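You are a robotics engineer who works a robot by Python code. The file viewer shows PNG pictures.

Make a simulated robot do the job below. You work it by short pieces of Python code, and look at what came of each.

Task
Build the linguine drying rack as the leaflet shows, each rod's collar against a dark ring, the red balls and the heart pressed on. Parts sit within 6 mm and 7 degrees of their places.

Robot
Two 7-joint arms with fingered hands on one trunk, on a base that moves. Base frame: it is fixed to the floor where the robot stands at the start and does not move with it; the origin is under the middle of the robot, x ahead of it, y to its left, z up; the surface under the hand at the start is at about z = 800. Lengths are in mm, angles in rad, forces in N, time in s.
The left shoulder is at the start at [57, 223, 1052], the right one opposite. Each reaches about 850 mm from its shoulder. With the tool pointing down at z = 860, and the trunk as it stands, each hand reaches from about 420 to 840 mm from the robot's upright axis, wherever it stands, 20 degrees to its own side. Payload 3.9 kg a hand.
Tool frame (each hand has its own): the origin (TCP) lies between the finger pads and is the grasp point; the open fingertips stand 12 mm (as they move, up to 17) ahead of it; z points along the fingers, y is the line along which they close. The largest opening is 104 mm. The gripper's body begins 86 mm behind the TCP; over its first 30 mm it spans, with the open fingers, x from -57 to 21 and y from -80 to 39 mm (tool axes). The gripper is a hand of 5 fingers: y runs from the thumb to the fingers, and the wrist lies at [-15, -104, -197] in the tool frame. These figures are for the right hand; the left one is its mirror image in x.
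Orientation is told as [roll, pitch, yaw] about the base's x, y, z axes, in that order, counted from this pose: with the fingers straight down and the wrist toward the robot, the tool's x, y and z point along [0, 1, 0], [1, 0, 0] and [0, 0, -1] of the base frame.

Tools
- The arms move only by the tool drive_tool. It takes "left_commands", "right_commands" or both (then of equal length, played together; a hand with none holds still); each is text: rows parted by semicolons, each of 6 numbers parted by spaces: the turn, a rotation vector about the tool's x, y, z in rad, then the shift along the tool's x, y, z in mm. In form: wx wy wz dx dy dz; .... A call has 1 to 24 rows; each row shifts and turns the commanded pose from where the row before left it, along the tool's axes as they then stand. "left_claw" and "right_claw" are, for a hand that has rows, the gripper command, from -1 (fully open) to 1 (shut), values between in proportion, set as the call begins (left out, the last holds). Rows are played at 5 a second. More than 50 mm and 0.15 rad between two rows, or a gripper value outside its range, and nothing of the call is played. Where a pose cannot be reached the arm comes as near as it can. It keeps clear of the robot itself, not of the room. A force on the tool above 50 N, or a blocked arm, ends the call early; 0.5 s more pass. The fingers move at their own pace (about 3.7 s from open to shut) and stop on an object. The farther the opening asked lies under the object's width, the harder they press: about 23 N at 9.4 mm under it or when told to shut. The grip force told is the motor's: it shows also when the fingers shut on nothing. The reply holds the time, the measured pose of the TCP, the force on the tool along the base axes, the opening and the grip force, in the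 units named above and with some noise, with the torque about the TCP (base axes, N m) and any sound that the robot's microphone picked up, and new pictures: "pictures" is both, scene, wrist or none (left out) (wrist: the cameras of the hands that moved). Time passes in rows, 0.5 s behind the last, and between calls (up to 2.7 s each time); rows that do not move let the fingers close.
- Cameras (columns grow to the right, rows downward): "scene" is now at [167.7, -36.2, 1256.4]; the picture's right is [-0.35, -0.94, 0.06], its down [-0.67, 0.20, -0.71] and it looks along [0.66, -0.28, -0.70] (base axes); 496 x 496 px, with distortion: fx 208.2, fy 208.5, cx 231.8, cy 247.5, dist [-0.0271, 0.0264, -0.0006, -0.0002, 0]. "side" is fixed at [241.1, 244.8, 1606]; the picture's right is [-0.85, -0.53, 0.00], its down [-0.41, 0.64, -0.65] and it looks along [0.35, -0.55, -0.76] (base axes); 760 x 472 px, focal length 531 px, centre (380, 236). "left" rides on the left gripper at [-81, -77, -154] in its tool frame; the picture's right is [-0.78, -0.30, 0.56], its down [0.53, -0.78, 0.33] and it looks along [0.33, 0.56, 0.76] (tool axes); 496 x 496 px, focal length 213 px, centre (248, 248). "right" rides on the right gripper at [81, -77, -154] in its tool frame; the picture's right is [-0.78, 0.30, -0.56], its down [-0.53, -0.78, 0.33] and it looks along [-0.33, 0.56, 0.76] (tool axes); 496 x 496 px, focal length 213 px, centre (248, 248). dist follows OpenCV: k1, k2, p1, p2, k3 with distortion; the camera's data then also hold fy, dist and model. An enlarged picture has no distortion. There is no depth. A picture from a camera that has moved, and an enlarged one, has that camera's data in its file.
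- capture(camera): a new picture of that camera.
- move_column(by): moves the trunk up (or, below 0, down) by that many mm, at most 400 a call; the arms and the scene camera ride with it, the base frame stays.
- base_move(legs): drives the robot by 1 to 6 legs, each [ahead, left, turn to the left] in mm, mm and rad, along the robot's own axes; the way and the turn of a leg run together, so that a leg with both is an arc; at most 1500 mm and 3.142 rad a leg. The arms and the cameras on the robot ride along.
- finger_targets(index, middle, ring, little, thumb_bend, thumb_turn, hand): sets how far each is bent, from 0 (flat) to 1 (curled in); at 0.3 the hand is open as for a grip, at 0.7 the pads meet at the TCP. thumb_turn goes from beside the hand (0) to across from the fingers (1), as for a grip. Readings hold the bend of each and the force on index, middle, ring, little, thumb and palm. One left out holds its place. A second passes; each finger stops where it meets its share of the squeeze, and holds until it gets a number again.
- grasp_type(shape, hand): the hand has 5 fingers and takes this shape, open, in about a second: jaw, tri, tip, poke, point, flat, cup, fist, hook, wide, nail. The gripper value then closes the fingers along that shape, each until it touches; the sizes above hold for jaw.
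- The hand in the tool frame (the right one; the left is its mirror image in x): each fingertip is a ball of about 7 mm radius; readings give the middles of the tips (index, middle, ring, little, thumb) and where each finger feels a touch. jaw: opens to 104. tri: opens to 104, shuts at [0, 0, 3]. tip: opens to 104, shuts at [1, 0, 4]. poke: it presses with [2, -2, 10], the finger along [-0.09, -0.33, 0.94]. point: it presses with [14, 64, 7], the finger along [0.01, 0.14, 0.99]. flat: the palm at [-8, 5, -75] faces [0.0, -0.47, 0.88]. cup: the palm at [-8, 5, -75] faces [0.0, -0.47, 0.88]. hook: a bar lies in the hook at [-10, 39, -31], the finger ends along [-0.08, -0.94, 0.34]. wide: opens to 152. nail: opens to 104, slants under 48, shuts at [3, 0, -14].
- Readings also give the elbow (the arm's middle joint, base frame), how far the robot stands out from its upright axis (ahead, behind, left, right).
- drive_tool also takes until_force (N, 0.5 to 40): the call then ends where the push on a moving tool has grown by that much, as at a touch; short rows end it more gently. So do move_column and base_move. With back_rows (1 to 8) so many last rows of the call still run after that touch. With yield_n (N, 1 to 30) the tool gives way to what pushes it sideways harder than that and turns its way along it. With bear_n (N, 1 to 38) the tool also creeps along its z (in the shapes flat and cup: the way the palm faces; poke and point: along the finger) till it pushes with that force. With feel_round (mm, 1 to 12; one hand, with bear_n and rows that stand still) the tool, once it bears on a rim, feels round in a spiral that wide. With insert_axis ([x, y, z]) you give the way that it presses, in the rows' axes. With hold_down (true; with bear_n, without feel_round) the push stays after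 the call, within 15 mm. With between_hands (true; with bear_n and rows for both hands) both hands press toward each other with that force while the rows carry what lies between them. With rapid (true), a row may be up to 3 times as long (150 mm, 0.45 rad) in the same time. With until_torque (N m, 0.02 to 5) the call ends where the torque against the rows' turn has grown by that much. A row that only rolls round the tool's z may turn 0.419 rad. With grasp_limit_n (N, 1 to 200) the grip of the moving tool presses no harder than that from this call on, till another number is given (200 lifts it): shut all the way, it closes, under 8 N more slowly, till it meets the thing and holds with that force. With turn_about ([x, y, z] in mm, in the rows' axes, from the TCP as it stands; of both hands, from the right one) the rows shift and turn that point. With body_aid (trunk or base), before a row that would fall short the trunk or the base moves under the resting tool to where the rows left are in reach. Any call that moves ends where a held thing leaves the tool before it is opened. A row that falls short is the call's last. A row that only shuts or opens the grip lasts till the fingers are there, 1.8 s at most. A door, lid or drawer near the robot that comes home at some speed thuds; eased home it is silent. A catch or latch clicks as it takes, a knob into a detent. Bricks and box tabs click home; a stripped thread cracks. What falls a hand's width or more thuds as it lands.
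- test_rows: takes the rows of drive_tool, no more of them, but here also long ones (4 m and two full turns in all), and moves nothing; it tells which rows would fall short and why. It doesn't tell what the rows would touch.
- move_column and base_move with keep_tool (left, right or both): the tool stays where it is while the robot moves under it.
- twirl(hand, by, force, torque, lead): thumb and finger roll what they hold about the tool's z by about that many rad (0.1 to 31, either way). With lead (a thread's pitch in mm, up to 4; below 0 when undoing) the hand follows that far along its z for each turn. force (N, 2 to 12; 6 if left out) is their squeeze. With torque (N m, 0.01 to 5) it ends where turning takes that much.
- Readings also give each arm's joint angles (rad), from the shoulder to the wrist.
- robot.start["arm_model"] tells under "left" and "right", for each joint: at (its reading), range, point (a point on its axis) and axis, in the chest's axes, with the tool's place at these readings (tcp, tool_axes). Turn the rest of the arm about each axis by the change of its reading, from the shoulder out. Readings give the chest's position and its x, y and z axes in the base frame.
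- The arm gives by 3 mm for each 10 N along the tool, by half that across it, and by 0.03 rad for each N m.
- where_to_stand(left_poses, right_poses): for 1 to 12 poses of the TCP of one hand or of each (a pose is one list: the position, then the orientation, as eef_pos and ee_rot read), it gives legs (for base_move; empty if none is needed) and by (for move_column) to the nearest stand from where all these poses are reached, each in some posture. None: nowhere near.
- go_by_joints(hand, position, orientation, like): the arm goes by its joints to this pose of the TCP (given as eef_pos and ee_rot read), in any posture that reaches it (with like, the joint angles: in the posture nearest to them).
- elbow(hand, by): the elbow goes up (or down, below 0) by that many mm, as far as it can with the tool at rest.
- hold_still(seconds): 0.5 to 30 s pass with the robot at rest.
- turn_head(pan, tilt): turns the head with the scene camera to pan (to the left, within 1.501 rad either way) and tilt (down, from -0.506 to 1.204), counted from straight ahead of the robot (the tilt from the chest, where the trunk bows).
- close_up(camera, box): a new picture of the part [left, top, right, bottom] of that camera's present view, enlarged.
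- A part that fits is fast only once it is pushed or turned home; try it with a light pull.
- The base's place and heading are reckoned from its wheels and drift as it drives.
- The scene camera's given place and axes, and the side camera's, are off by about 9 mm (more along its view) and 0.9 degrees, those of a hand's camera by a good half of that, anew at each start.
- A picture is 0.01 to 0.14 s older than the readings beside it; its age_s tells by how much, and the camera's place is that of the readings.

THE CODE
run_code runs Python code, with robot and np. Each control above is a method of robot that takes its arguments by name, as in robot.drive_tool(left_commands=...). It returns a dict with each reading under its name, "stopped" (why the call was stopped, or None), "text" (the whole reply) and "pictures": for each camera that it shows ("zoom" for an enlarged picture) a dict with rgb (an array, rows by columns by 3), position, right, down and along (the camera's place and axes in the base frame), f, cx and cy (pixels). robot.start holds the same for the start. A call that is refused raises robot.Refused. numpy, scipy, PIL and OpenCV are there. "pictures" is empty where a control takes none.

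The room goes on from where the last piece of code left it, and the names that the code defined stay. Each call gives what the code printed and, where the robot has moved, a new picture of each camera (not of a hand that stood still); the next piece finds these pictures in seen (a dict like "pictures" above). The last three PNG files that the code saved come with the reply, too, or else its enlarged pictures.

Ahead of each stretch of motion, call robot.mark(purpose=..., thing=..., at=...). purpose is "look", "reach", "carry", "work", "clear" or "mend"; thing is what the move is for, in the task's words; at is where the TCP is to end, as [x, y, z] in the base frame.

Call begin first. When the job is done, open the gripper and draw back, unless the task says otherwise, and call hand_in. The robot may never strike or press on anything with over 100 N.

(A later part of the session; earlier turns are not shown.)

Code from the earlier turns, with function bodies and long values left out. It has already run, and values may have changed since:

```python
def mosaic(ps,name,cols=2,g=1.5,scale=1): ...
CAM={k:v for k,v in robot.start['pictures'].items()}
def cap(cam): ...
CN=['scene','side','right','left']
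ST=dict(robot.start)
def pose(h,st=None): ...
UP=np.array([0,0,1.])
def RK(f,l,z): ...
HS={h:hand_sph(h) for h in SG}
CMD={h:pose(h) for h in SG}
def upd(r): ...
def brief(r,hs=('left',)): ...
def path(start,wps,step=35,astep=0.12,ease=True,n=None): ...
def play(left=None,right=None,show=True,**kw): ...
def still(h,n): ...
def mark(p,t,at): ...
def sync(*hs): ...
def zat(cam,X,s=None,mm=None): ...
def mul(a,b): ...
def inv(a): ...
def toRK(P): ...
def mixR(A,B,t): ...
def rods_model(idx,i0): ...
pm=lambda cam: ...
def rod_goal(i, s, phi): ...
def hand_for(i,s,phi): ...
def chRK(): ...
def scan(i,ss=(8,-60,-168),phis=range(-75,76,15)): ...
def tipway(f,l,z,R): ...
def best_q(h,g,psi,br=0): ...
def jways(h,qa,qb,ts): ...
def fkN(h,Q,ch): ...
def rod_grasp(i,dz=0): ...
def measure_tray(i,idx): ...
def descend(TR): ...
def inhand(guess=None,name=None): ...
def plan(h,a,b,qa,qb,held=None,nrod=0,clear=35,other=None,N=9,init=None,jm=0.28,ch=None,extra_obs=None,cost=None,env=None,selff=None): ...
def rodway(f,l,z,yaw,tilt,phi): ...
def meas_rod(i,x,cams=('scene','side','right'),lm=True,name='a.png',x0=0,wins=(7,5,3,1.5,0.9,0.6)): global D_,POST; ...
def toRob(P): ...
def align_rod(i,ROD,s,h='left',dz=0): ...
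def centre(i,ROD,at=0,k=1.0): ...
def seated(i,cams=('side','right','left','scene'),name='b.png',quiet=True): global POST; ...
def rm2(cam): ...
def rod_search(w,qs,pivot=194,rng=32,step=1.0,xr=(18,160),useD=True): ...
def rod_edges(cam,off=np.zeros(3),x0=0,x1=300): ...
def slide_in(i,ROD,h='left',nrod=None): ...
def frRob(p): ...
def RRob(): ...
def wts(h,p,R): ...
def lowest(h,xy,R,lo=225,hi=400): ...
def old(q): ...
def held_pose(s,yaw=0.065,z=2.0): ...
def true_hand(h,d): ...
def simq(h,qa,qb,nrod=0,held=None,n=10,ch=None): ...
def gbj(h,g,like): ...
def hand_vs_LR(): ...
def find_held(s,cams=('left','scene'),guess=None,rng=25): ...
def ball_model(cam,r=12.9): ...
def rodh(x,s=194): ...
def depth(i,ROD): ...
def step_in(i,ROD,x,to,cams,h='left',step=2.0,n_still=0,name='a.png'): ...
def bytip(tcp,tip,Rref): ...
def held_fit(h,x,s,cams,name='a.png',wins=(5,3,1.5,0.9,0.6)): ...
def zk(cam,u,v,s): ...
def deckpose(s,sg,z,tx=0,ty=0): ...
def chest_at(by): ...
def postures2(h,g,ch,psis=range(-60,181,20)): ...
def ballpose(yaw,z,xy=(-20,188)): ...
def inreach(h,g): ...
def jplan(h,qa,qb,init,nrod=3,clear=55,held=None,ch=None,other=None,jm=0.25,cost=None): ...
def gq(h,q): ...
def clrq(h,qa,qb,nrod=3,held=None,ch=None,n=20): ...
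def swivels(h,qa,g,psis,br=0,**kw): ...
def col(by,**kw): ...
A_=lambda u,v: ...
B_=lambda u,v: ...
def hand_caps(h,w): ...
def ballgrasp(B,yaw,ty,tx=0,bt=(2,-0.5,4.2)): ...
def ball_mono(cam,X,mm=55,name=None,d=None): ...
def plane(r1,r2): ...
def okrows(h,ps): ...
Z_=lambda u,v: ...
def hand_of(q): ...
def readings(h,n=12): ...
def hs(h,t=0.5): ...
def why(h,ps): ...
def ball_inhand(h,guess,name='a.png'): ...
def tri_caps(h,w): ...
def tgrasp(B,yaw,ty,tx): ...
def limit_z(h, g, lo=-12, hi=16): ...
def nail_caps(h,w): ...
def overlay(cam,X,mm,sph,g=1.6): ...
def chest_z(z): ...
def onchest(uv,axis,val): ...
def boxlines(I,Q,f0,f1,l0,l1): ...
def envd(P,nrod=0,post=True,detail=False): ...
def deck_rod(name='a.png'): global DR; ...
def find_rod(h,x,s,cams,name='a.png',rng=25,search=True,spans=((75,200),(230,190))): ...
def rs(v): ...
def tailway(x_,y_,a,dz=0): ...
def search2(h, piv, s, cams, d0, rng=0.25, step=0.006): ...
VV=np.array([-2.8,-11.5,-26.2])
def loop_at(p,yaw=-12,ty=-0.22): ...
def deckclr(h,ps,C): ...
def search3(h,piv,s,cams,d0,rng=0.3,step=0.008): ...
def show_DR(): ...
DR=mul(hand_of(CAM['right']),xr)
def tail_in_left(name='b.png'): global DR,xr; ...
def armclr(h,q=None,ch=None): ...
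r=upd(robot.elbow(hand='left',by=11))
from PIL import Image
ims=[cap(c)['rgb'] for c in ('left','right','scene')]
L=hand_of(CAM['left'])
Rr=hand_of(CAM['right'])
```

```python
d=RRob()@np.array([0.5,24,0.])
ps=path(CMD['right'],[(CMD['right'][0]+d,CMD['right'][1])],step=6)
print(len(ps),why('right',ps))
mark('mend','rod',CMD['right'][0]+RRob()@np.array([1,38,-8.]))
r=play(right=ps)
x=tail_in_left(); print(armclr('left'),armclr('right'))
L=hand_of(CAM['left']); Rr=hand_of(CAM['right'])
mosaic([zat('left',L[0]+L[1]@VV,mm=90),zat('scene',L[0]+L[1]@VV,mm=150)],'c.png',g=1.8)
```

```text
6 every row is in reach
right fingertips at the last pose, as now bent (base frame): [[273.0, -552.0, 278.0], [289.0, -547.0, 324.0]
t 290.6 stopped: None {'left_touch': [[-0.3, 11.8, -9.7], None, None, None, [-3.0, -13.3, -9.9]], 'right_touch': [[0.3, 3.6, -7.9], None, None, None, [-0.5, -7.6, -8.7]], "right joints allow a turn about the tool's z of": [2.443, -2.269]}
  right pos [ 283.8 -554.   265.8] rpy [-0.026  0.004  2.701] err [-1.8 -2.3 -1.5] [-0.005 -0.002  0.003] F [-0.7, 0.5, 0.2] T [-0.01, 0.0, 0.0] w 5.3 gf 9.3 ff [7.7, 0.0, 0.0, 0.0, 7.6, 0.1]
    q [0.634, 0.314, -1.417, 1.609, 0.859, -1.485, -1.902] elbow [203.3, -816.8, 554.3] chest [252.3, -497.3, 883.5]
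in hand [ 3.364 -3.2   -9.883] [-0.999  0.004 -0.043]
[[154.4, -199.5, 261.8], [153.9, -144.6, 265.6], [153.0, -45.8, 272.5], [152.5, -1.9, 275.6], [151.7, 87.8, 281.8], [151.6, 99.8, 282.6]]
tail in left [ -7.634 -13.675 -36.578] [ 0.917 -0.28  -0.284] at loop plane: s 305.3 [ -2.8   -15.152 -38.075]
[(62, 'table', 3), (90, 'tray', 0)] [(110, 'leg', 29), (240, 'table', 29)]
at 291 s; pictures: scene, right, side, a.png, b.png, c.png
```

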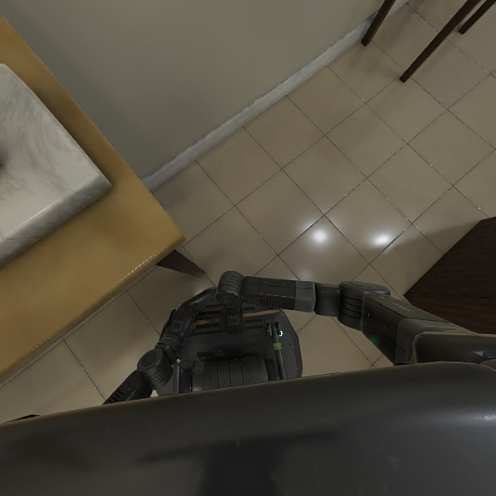

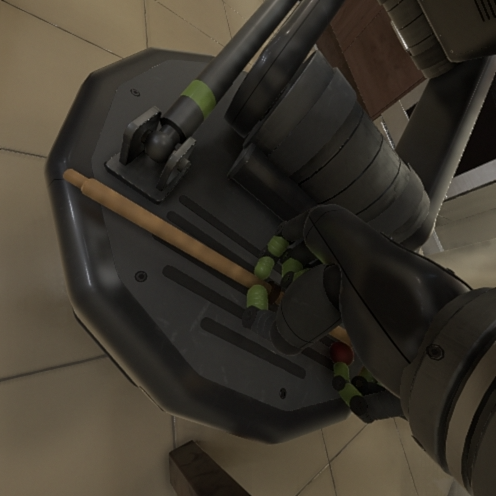

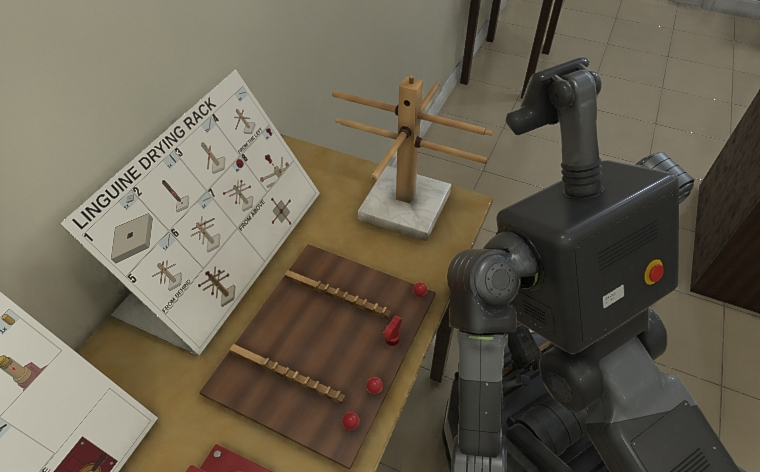

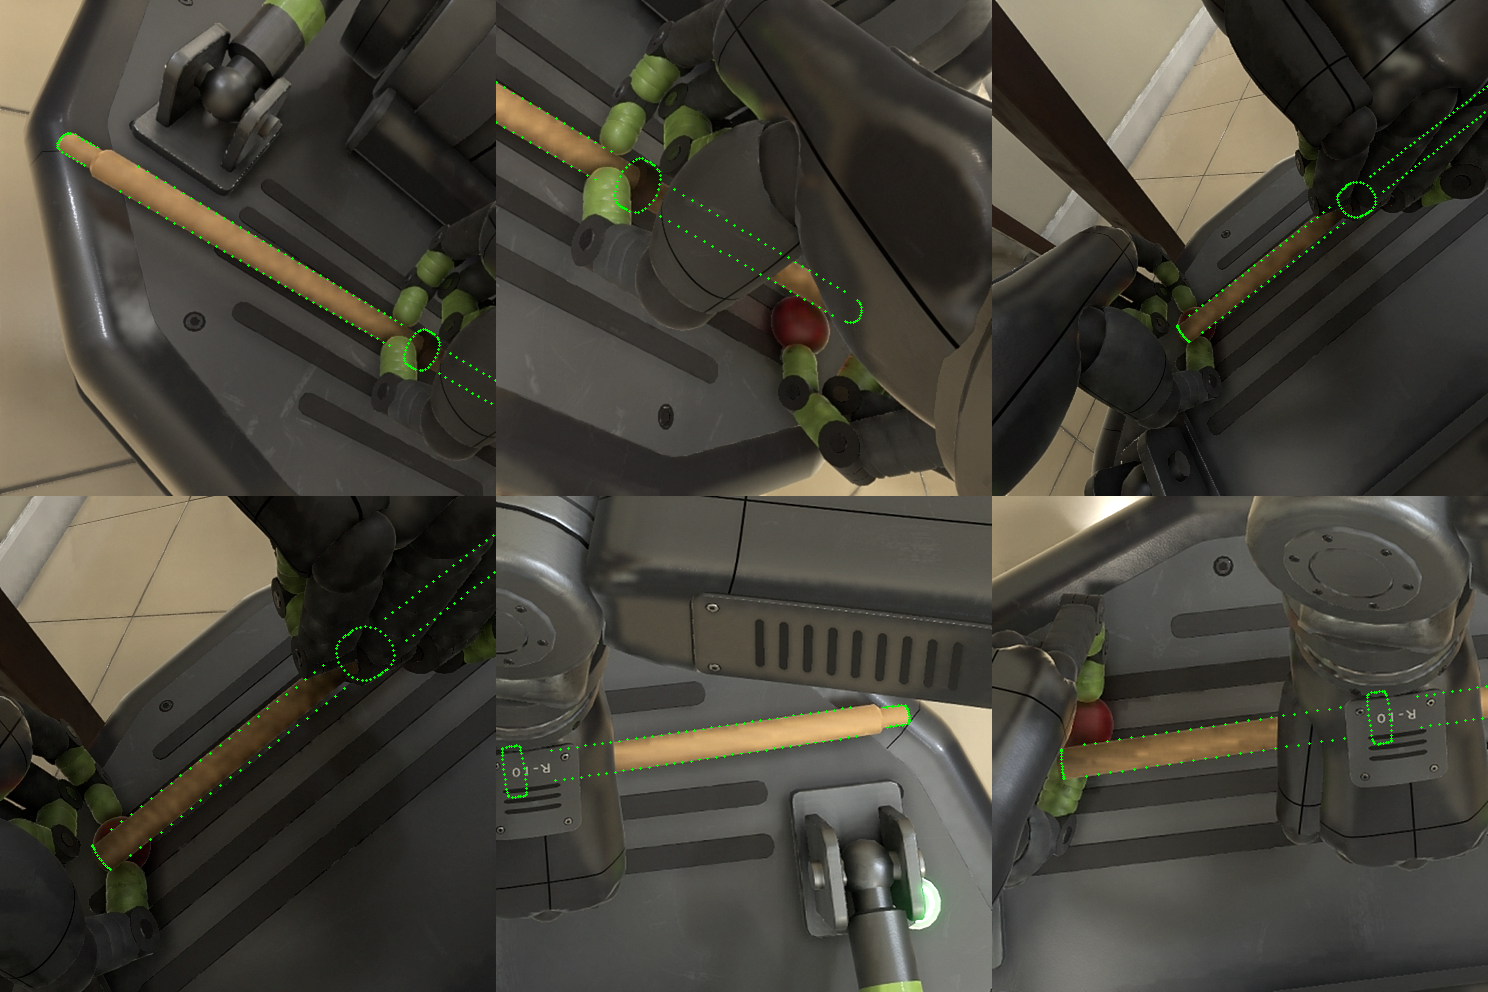

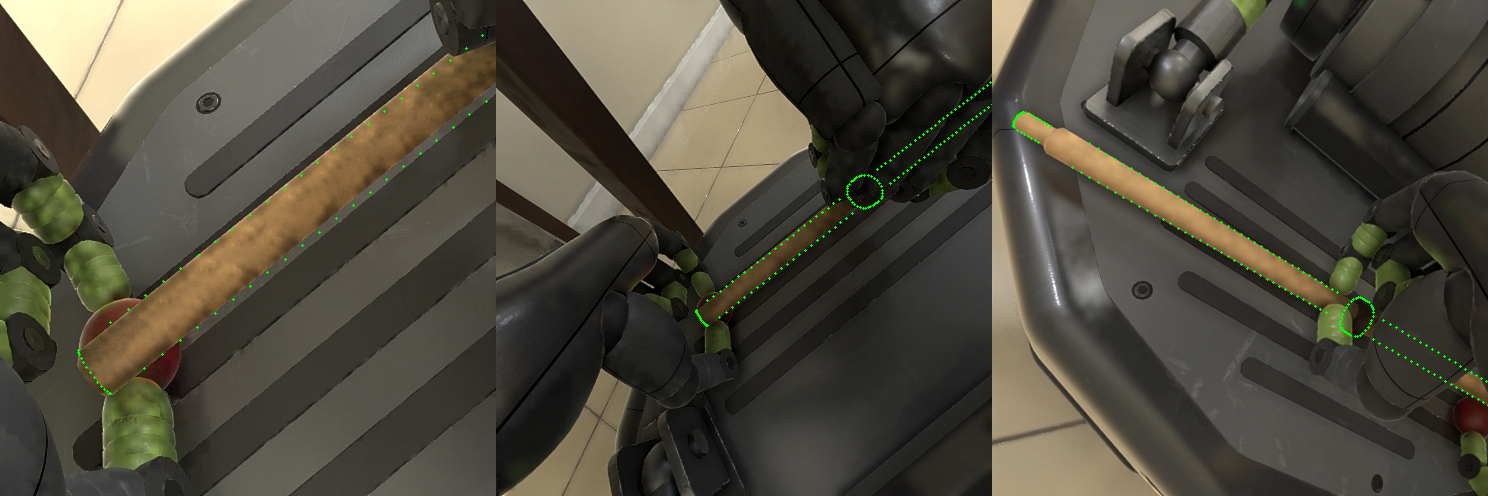

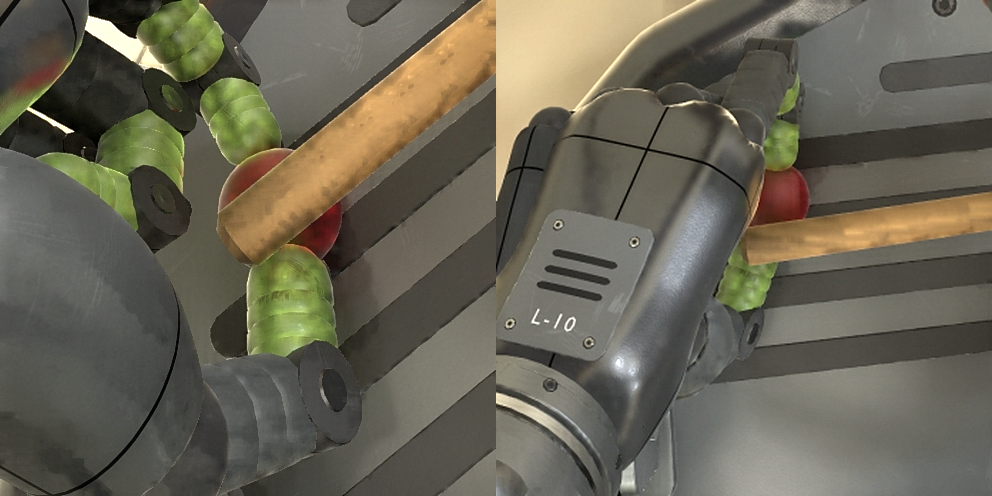

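```python
c=CMD['right']
w1=(c[0]+RRob()@np.array([1,13,-1.]),c[1]); w2=(c[0]+RRob()@np.array([1.5,17,-7.]),c[1])
ps=path(c,[w1,w2],step=4)
print(len(ps),why('right',ps))
r=play(right=ps)
x=tail_in_left(); print(armclr('left'),armclr('right'),r['left_finger forces'],r['left_touch'],r['left_grip_width'])
L=hand_of(CAM['left']); Rr=hand_of(CAM['right'])
mosaic([zat('left',L[0]+L[1]@VV,mm=90),zat('scene',L[0]+L[1]@VV,mm=150),zat('right',DR[0]+DR[1][:,0]*20,mm=90),zat('right',L[0]+L[1]@VV,mm=90)],'c.png',g=1.8)
```

```text
7 every row is in reach
right fingertips at the last pose, as now bent (base frame): [[282.0, -538.0, 271.0], [298.0, -532.0, 316.0]
t 292.4 stopped: None {'left_touch': [[0.1, 12.3, -9.6], None, None, None, [-2.4, -12.5, -9.3]], 'right_touch': [[-1.1, 3.7, -7.9], None, None, None, [-0.9, -8.3, -7.2]], "right joints allow a turn about the tool's z of": [2.443, -2.269]}
  right pos [ 291.8 -537.7  258.3] rpy [-0.026  0.004  2.701] err [-2.5 -0.6 -2. ] [-0.005 -0.002  0.003] F [-0.4, -0.4, 2.0] T [0.01, -0.02, 0.03] w 5.4 gf 8.8 ff [9.6, 0.0, 0.0, 0.1, 9.4, 0.1]
    q [0.637, 0.258, -1.422, 1.543, 0.855, -1.475, -1.908] elbow [210.9, -800.4, 553.2] chest [252.3, -497.2, 883.5]
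in hand [ 2.051 -2.773 -9.078] [-0.998  0.014 -0.062]
[[157.9, -180.7, 250.9], [156.9, -125.9, 255.8], [155.1, -27.3, 264.5], [154.2, 16.5, 268.3], [152.6, 106.2, 276.2], [152.3, 118.1, 277.3]]
tail in left [  9.108 -14.883 -32.843] [ 0.909 -0.291 -0.299] at loop plane: s 286.9 [ -2.8   -11.072 -28.926]
[(62, 'table', 3), (90, 'tray', 0)] [(98, 'leg', 29), (242, 'table', 29)] [6.2, 0.0, 0.1, 0.1, 6.9, 0.0] [[0.1, 12.3, -9.6], None, None, None, [-2.4, -12.5, -9.3]] 19.1
at 292 s; pictures: scene, right, side, a.png, b.png, c.png
```

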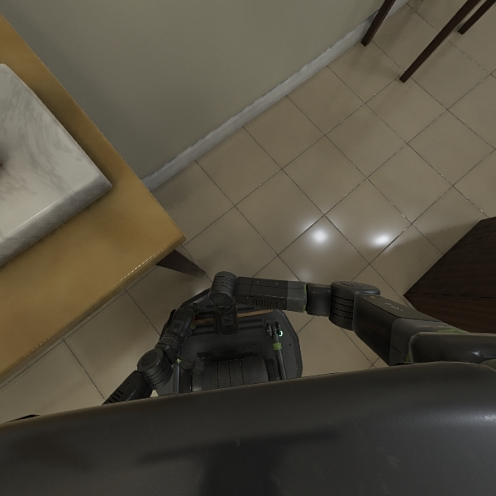

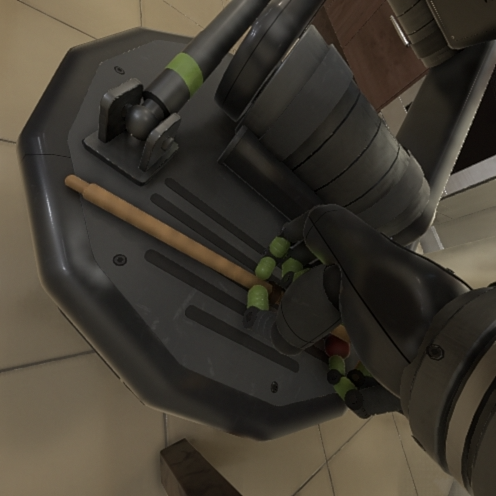

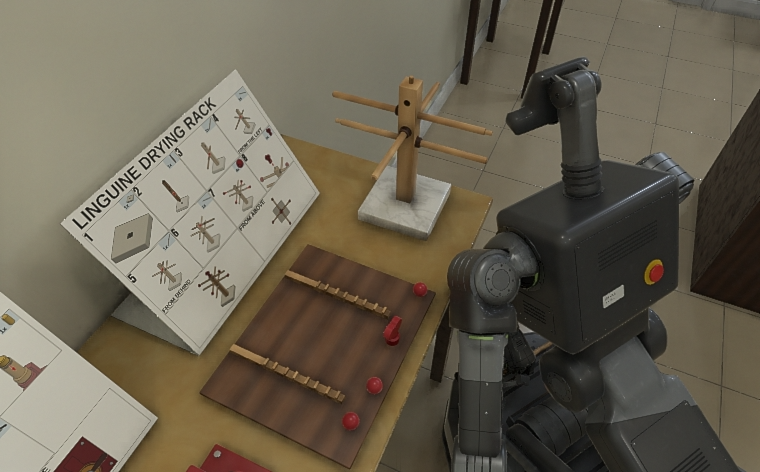

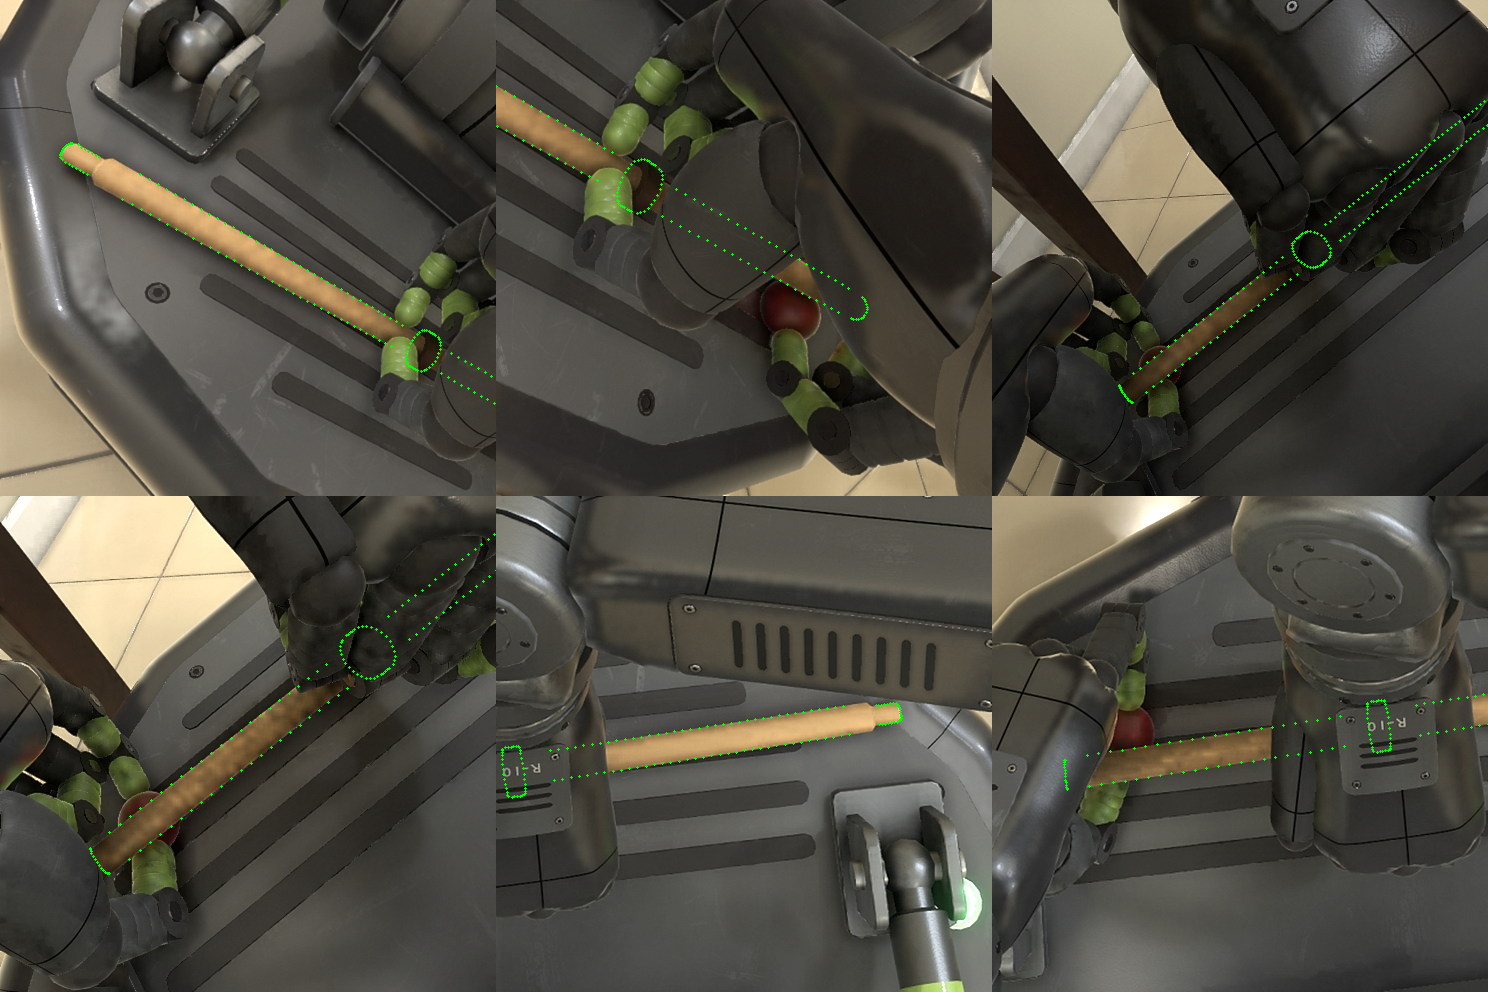

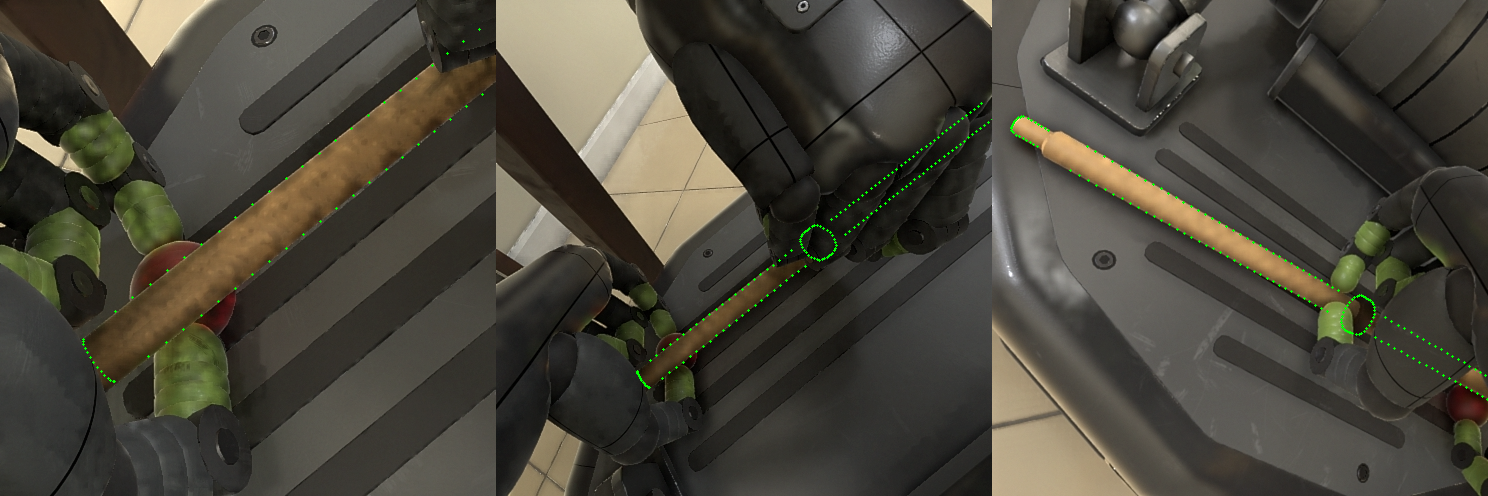

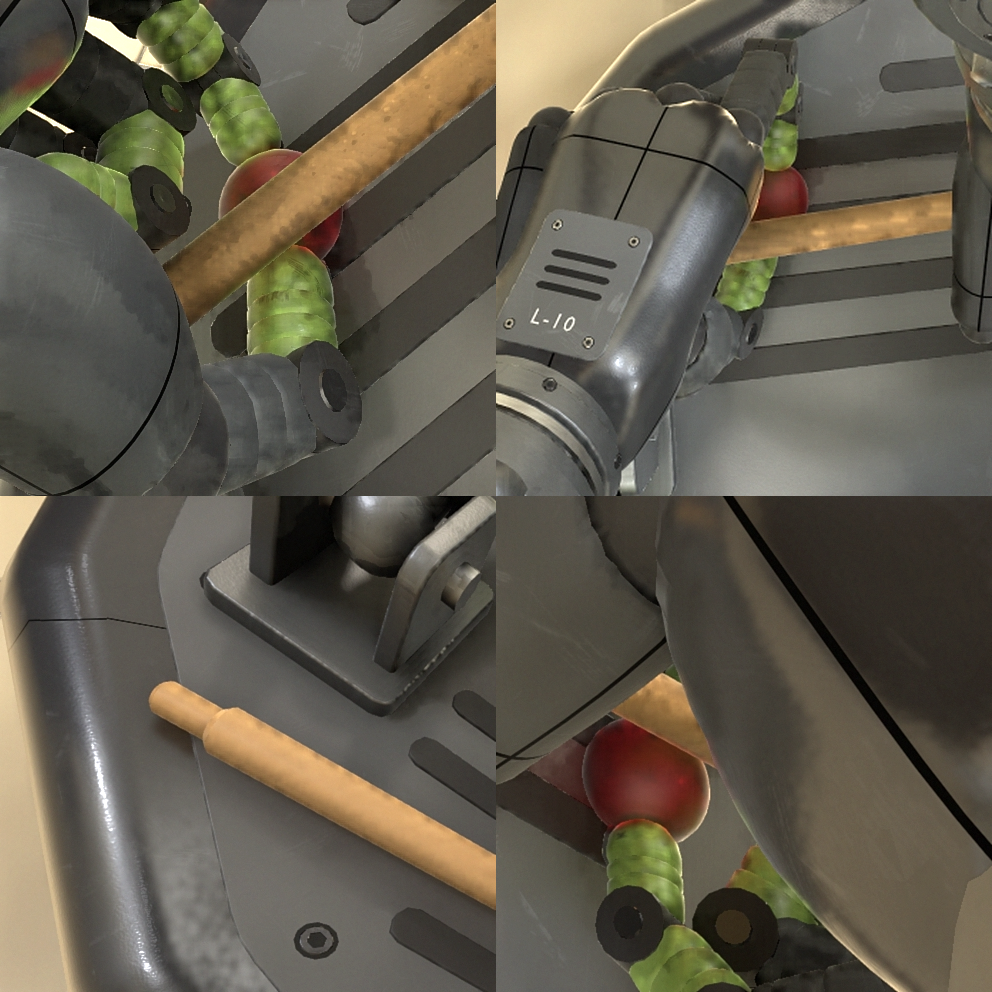

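```python
r=play(right=still('right',2),right_claw=0.45)
print(r['right_fingertips'])
x=tail_in_left(); print(r['left_finger forces'],r['left_touch'],r['left_grip_width'])
L=hand_of(CAM['left']); Rr=hand_of(CAM['right'])
mosaic([zat('left',L[0]+L[1]@VV,mm=90),zat('right',Rr[0],mm=90),zat('right',DR[0]+DR[1][:,0]*20,mm=90),zat('right',L[0]+L[1]@VV,mm=90)],'c.png',g=1.8)
```

```text
t 294.0 stopped: None {'left_mean force': [0.07, 0.14, -0.45], 'left_touch': [[0.6, 12.0, -10.1], None, None, None, [-3.4, -13.9, -9.4]], 'right_mean force': [-0.04, 0.25, 0.4], "right joints allow a turn about the tool's z of": [2.443, -2.269]}
  right pos [ 292.  -537.8  257.9] rpy [-0.026  0.004  2.701] err [-2.3 -0.7 -2.4] [-0.005 -0.002  0.003] F [0.0, -0.6, 0.2] T [0.01, 0.0, -0.01] w 28.7 gf 0.1 ff [0.1, 0.0, 0.1, 0.0, 0.0, 0.0]
    q [0.637, 0.258, -1.422, 1.541, 0.855, -1.473, -1.909] elbow [210.9, -800.4, 553.2] chest [252.3, -497.2, 883.5]
[[2.5, 22.1, -13.0], [-9.0, -4.3, -48.1], [-25.1, -7.3, -55.7], [-36.3, -8.3, -62.0], [1.8, -23.2, -15.1]]
in hand [  2.533  -2.642 -10.076] [-0.998  0.014 -0.066]
[[158.0, -181.1, 250.8], [157.0, -126.4, 255.9], [155.2, -27.8, 265.0], [154.4, 16.0, 269.0], [152.8, 105.6, 277.3], [152.6, 117.6, 278.4]]
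tail in left [  7.667 -15.996 -34.495] [ 0.908 -0.293 -0.298] at loop plane: s 288.5 [ -2.8   -12.614 -31.056]
[6.3, 0.0, 0.0, 0.0, 7.0, 0.0] [[0.6, 12.0, -10.1], None, None, None, [-3.4, -13.9, -9.4]] 19.1
at 294 s; pictures: scene, right, side, a.png, b.png, c.png
```

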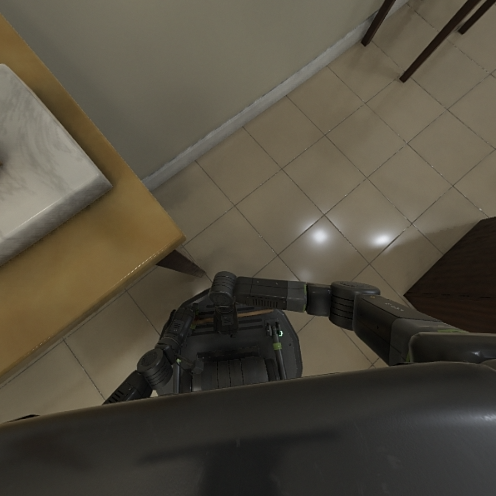

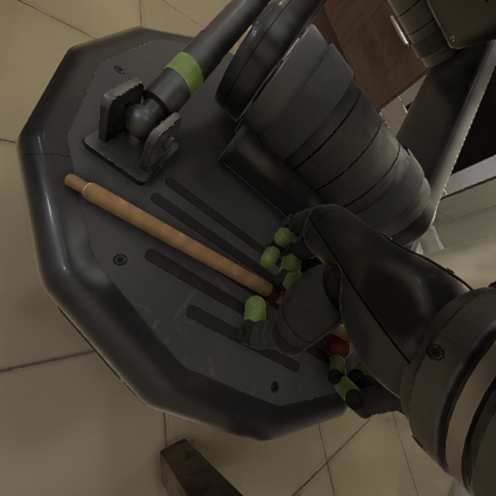

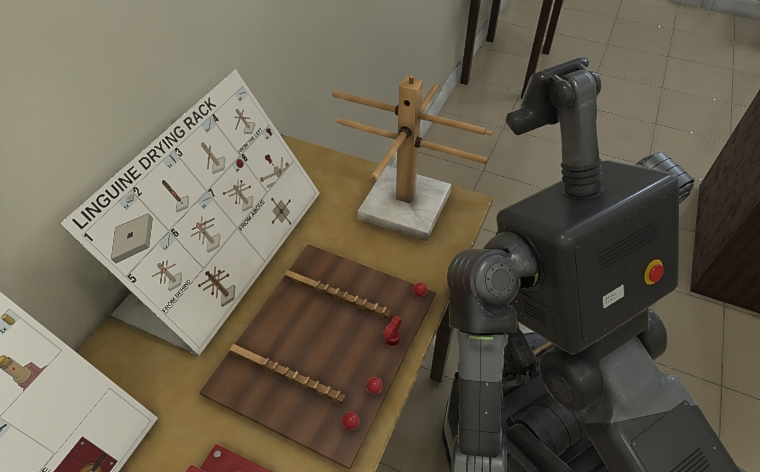

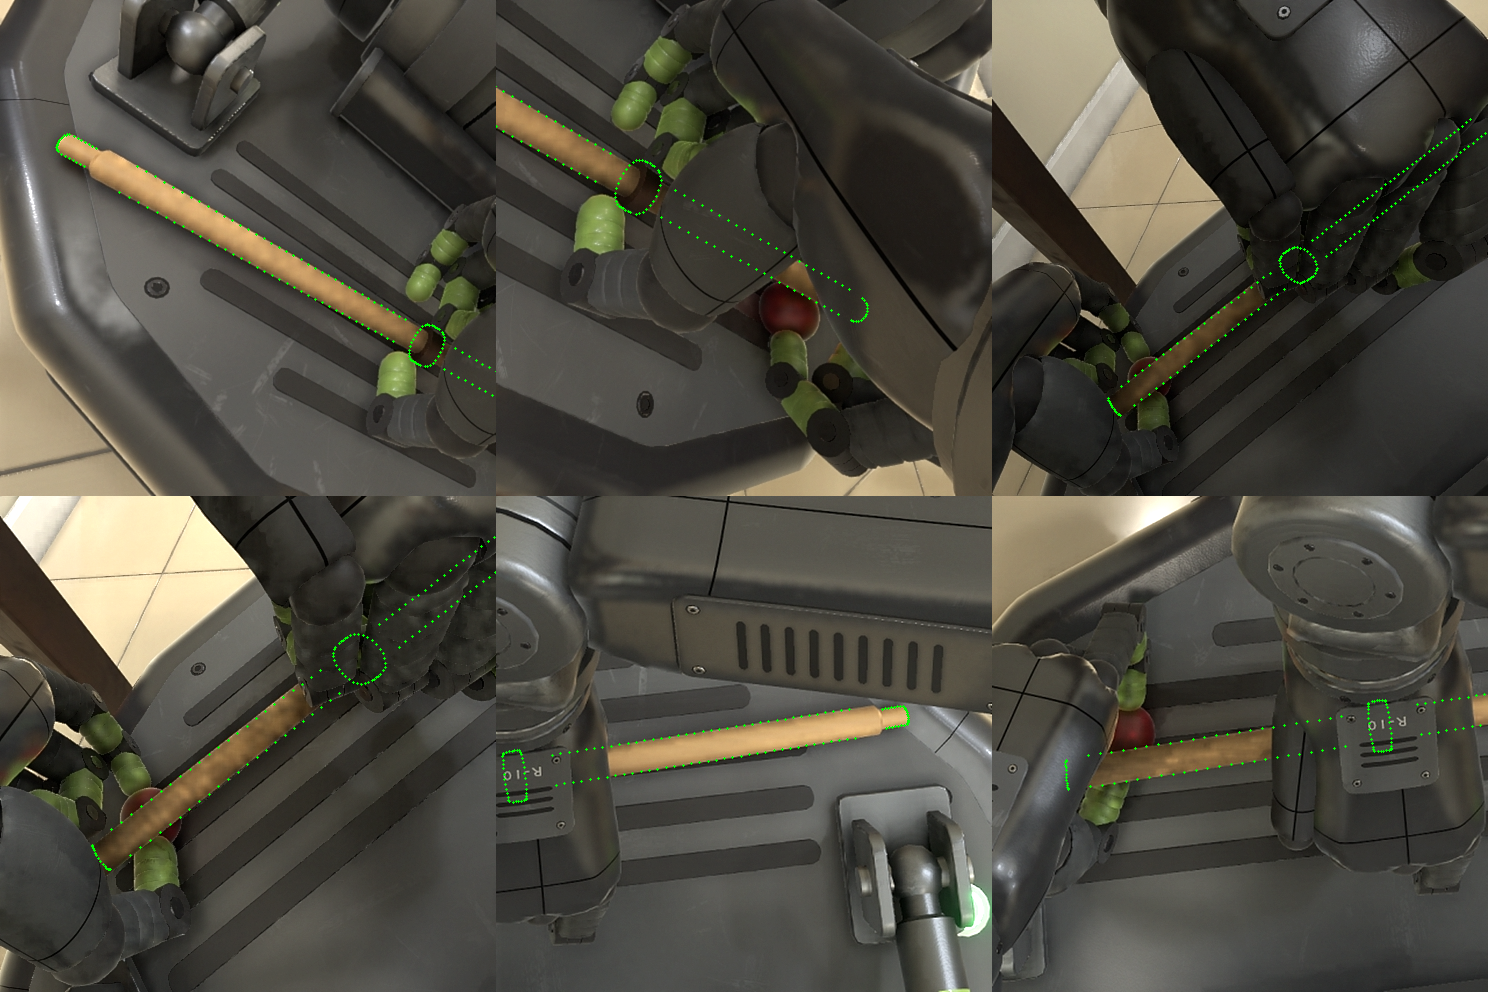

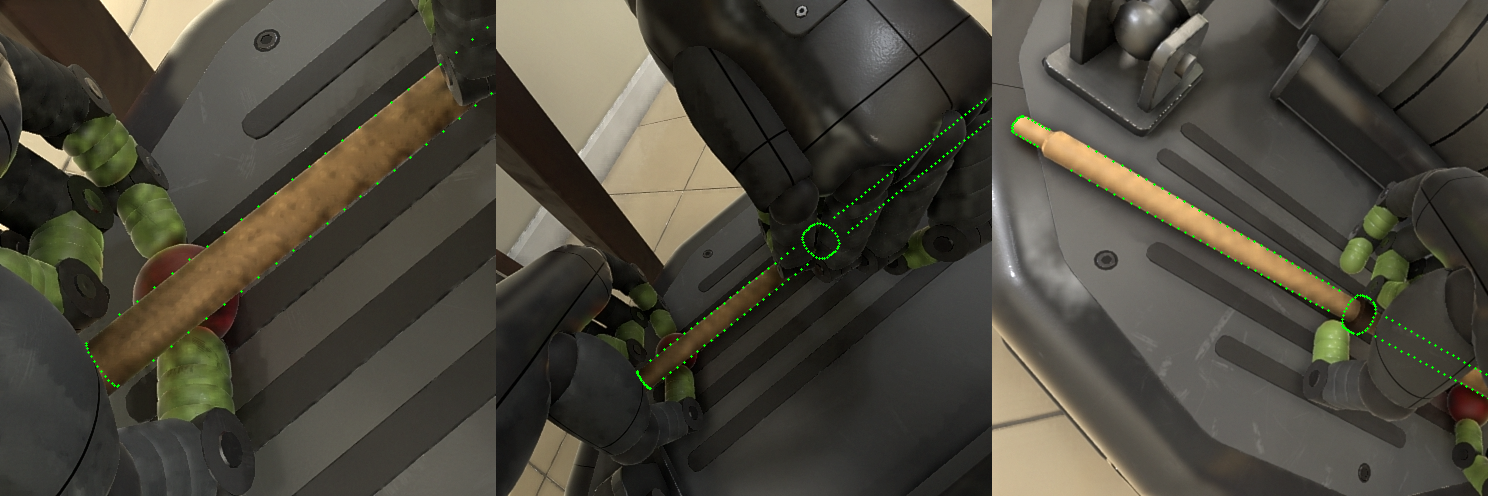

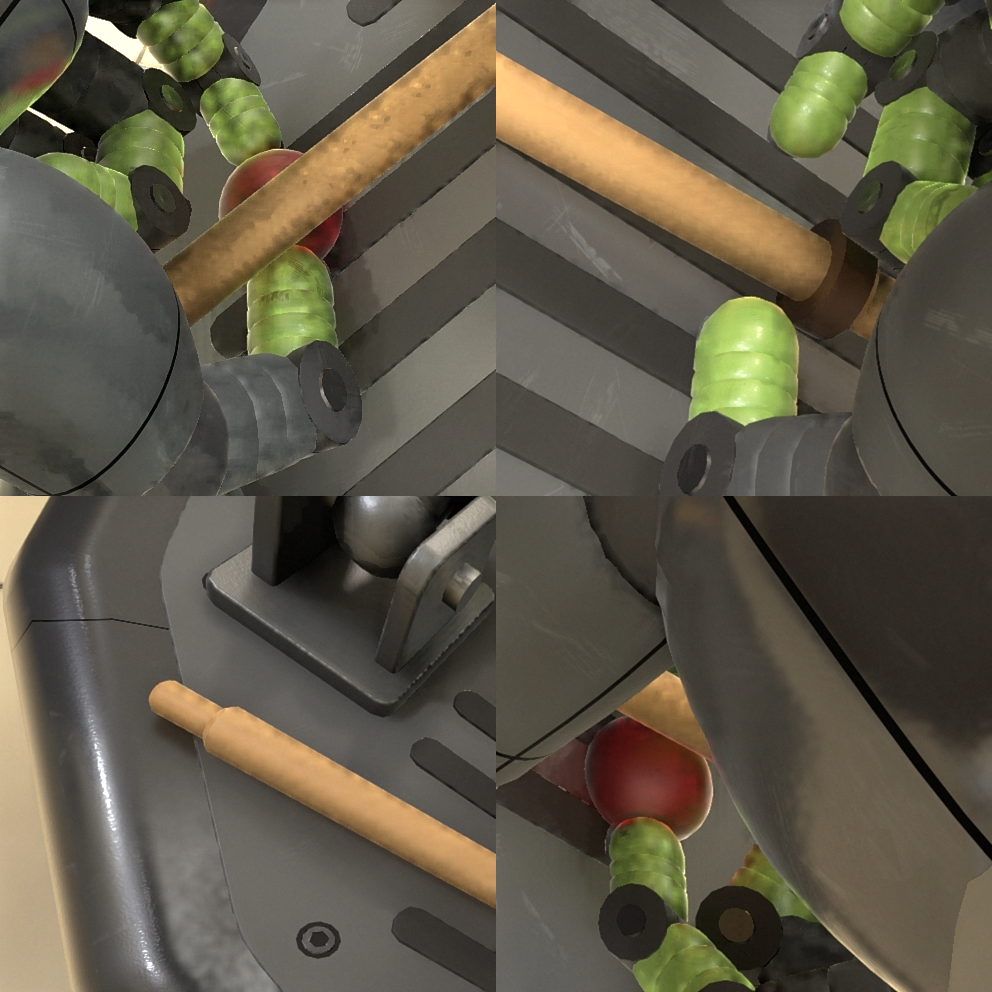

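```python
def rgrasp(ROD,s,z=3,y=-0.5):
    ex=-ROD[1][:,0]; ez=-UP-ex*(-UP@ex); ez/=np.linalg.norm(ez); R=np.c_[ex,np.cross(ez,ex),ez]
    return ROD[0]+ROD[1][:,0]*s-R@np.array([0,y,z]),R
sync('right')
G=rgrasp(DR,193); print(toRob(G[0]))
c=CMD['right']
ps=path(c,[(c[0]+UP*18+RRob()@np.array([0,3,0.]),mixR(c[1],G[1],0.3)),(G[0]+UP*32-RRob()@np.array([0,6,0.]),G[1])],step=14)
print(len(ps),why('right',ps)); print(why('right',ps+path(ps[-1],[G],step=8)))
print(HS)
```

```text
[154.016  10.747 271.556]
6 every row is in reach
right fingertips at the last pose, as now bent (base frame): [[283.0, -510.0, 317.0], [310.0, -514.0, 352.0]
every row is in reach
right fingertips at the last pose, as now bent (base frame): [[285.0, -504.0, 285.0], [312.0, -508.0, 320.0]
{'left': array([[  -6.,   12.,    3.,    8.],
       [  11.,   12.,    3.,    8.],
       [  27.,   13.,    0.,    8.],
       [  42.,   14.,  -12.,    8.],
       [  -0.,  -13.,    3.,    9.],
       [  -8.,   32.,  -30.,   13.],
       [  15.,   32.,  -30.,   14.],
       [  44.,   28.,  -38.,   13.],
       [  -0.,  -35.,  -35.,   13.],
       [  -0.,  -50.,  -75.,   18.],
       [  -0.,   10.,  -85.,   24.],
       [  36.,   10.,  -85.,   24.],
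       [   2.,  -40., -115.,   28.],
       [  32.,  -35., -115.,   28.],
       [  15.,  -72., -155.,   40.],
       [  15., -104., -197.,   54.],
       [ -84.,  -83., -162.,   27.],
       [ -35.,  -95., -165.,   14.]]), 'right': array([[   6.,   12.,    3.,    8.],
       [ -11.,   12.,    3.,    8.],
       [ -27.,   13.,    0.,    8.],
       [ -42.,   14.,  -12.,    8.],
       [   0.,  -13.,    3.,    9.],
       [   8.,   32.,  -30.,   13.],
       [ -15.,   32.,  -30.,   14.],
       [ -44.,   28.,  -38.,   13.],
       [   0.,  -35.,  -35.,   13.],
       [   0.,  -50.,  -75.,   18.],
       [   0.,   10.,  -85.,   24.],
       [ -36.,   10.,  -85.,   24.],
       [  -2.,  -40., -115.,   28.],
       [ -32.,  -35., -115.,   28.],
       [ -15.,  -72., -155.,   40.],
       [ -15., -104., -197.,   54.],
       [  84.,  -83., -162.,   27.],
       [  35.,  -95., -165.,   14.]])}
at 294 s; pictures: scene, side
```

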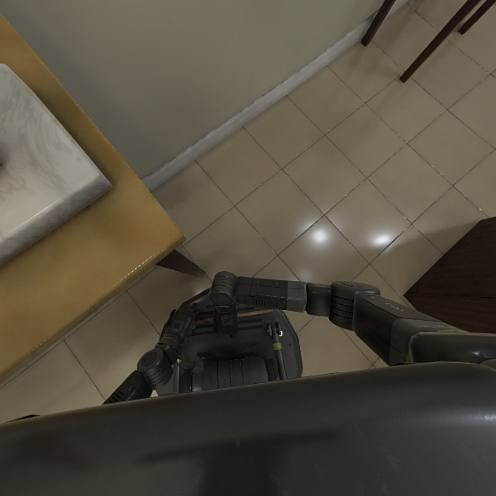

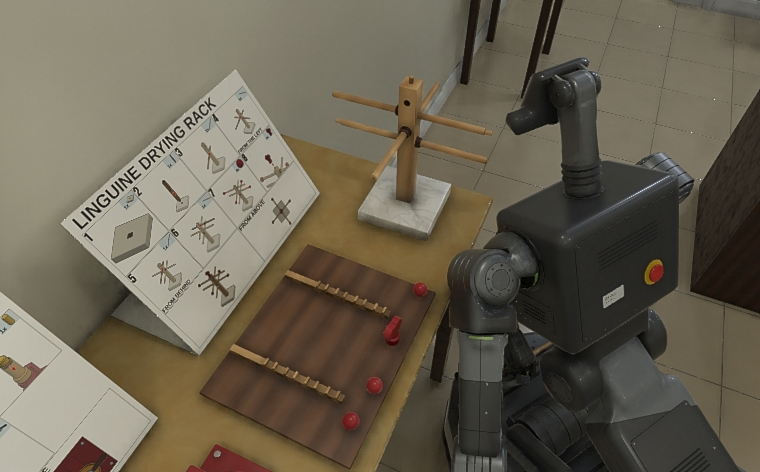

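```python
def handclr(g,C,k=3):
    P=toRK(g[0]+C[:,:3]@g[1].T); D=envd(P,k,True,True)
    return sorted([(int((v-C[:,3]).min()),k_,int((v-C[:,3]).argmin())) for k_,v in D.items()])[:3]
def hh(g1,C1,g2,C2):
    A=g1[0]+C1[:,:3]@g1[1].T; B=g2[0]+C2[:,:3]@g2[1].T
    D=np.linalg.norm(A[:,None]-B[None],axis=2)-C1[:,3][:,None]-C2[:,3][None]; i,j=np.unravel_index(D.argmin(),D.shape); return round(D.min(),1),C1[i].round(),C2[j].round()
for g,w in ((ps[-1],104),(G,30)):
    print(handclr(g,hand_caps('right',w)),hh(g,hand_caps('right',w),pose('left'),hand_caps('left',20)))
    deckclr('right',[g],hand_caps('right',w))
```

```text
[(36, 'leg', 80), (144, 'table', 80), (284, 'base', 80)] (np.float64(37.5), array([-46.,  38., -70.,  11.]), array([ -84.,  -83., -162.,   27.]))
strut, ankle, shank, bracket, deck [101.  38. 114.  87.  44.] [0 0 0 0 0]
[(32, 'leg', 80), (172, 'table', 80), (311, 'base', 80)] (np.float64(38.3), array([-36.,  10., -85.,  24.]), array([ -0.,  10., -85.,  24.]))
strut, ankle, shank, bracket, deck [ 92.  61. 132.  76.  12.] [0 0 0 0 0]
at 294 s; pictures: none, as the robot has not moved
```

```python
mark('mend','rod',G[0])
r=play(right=ps)
r=upd(robot.grasp_type(shape='jaw',hand='right')); print(r['stopped'],r['right_fingertips'])
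c=CMD['right']
ps2=path(c,[(G[0]+UP*18,G[1])],step=1.6,ease=False)
r=play(right=ps2,right_claw=0.5)
print(r['right_fingertips'])
for c_ in CN: cap(c_)
xr=mul(inv(hand_of(CAM['right'])),DR)
xr=find_rod('right',xr,193,('right','left','scene'),search=False); DR=mul(hand_of(CAM['right']),xr); show_DR(); print(armclr('left'),armclr('right'))
```

```text
t 295.6 stopped: None {'left_touch': [[-0.7, 12.3, -10.0], None, None, None, [-3.2, -12.9, -8.8]], "right joints allow a turn about the tool's z of": [2.269, -2.443]}
  right pos [ 305.5 -516.4  303.6] rpy [-0.089  0.001  2.709] err [ 1.4 -0.   0. ] [-0.003  0.    -0.002] F [0.2, -0.2, -0.1] T [-0.02, -0.01, -0.06] w 28.7 gf 0.1 ff [0.0, 0.0, 0.0, 0.1, 0.0, 0.1]
    q [0.654, 0.255, -1.408, 1.689, 0.88, -1.543, -1.848] elbow [217.2, -800.3, 551.8] chest [252.4, -497.2, 883.5]
None [[6.0, 56.8, 3.3], [-10.1, 52.5, 5.8], [-28.1, 52.9, 0.4], [-44.0, 46.9, -13.7], [1.2, -57.5, 1.6]]
t 299.2 stopped: None {'left_touch': [[-0.3, 12.0, -10.8], None, None, None, [-3.1, -13.0, -8.5]], "right joints allow a turn about the tool's z of": [2.269, -2.443]}
  right pos [ 307.1 -508.8  289.9] rpy [-0.089  0.002  2.709] err [0.4 2.2 0.3] [-0.004 -0.    -0.002] F [-0.2, -0.3, 1.1] T [0.05, 0.01, 0.04] w 26.8 gf 0.1 ff [0.0, 0.0, 0.0, 0.0, 0.1, 0.1]
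    q [0.651, 0.229, -1.415, 1.625, 0.873, -1.511, -1.874] elbow [220.5, -792.1, 550.3] chest [252.4, -497.1, 883.5]
[[6.0, 19.4, 3.6], [-11.4, 19.3, 4.8], [-27.4, 21.2, 0.9], [-42.0, 22.8, -12.3], [0.1, -20.5, 2.8]]
in hand [-1.28  -1.054 18.804] [-1.     0.007  0.001]
[[157.9, -180.5, 250.8], [156.7, -125.7, 255.6], [154.7, -27.1, 264.4], [153.8, 16.7, 268.2], [152.0, 106.3, 276.2], [151.7, 118.3, 277.2]]
[(62, 'table', 3), (90, 'tray', 0)] [(85, 'leg', 29), (207, 'table', 29)]
at 299 s; pictures: scene, right, side, a.png
```

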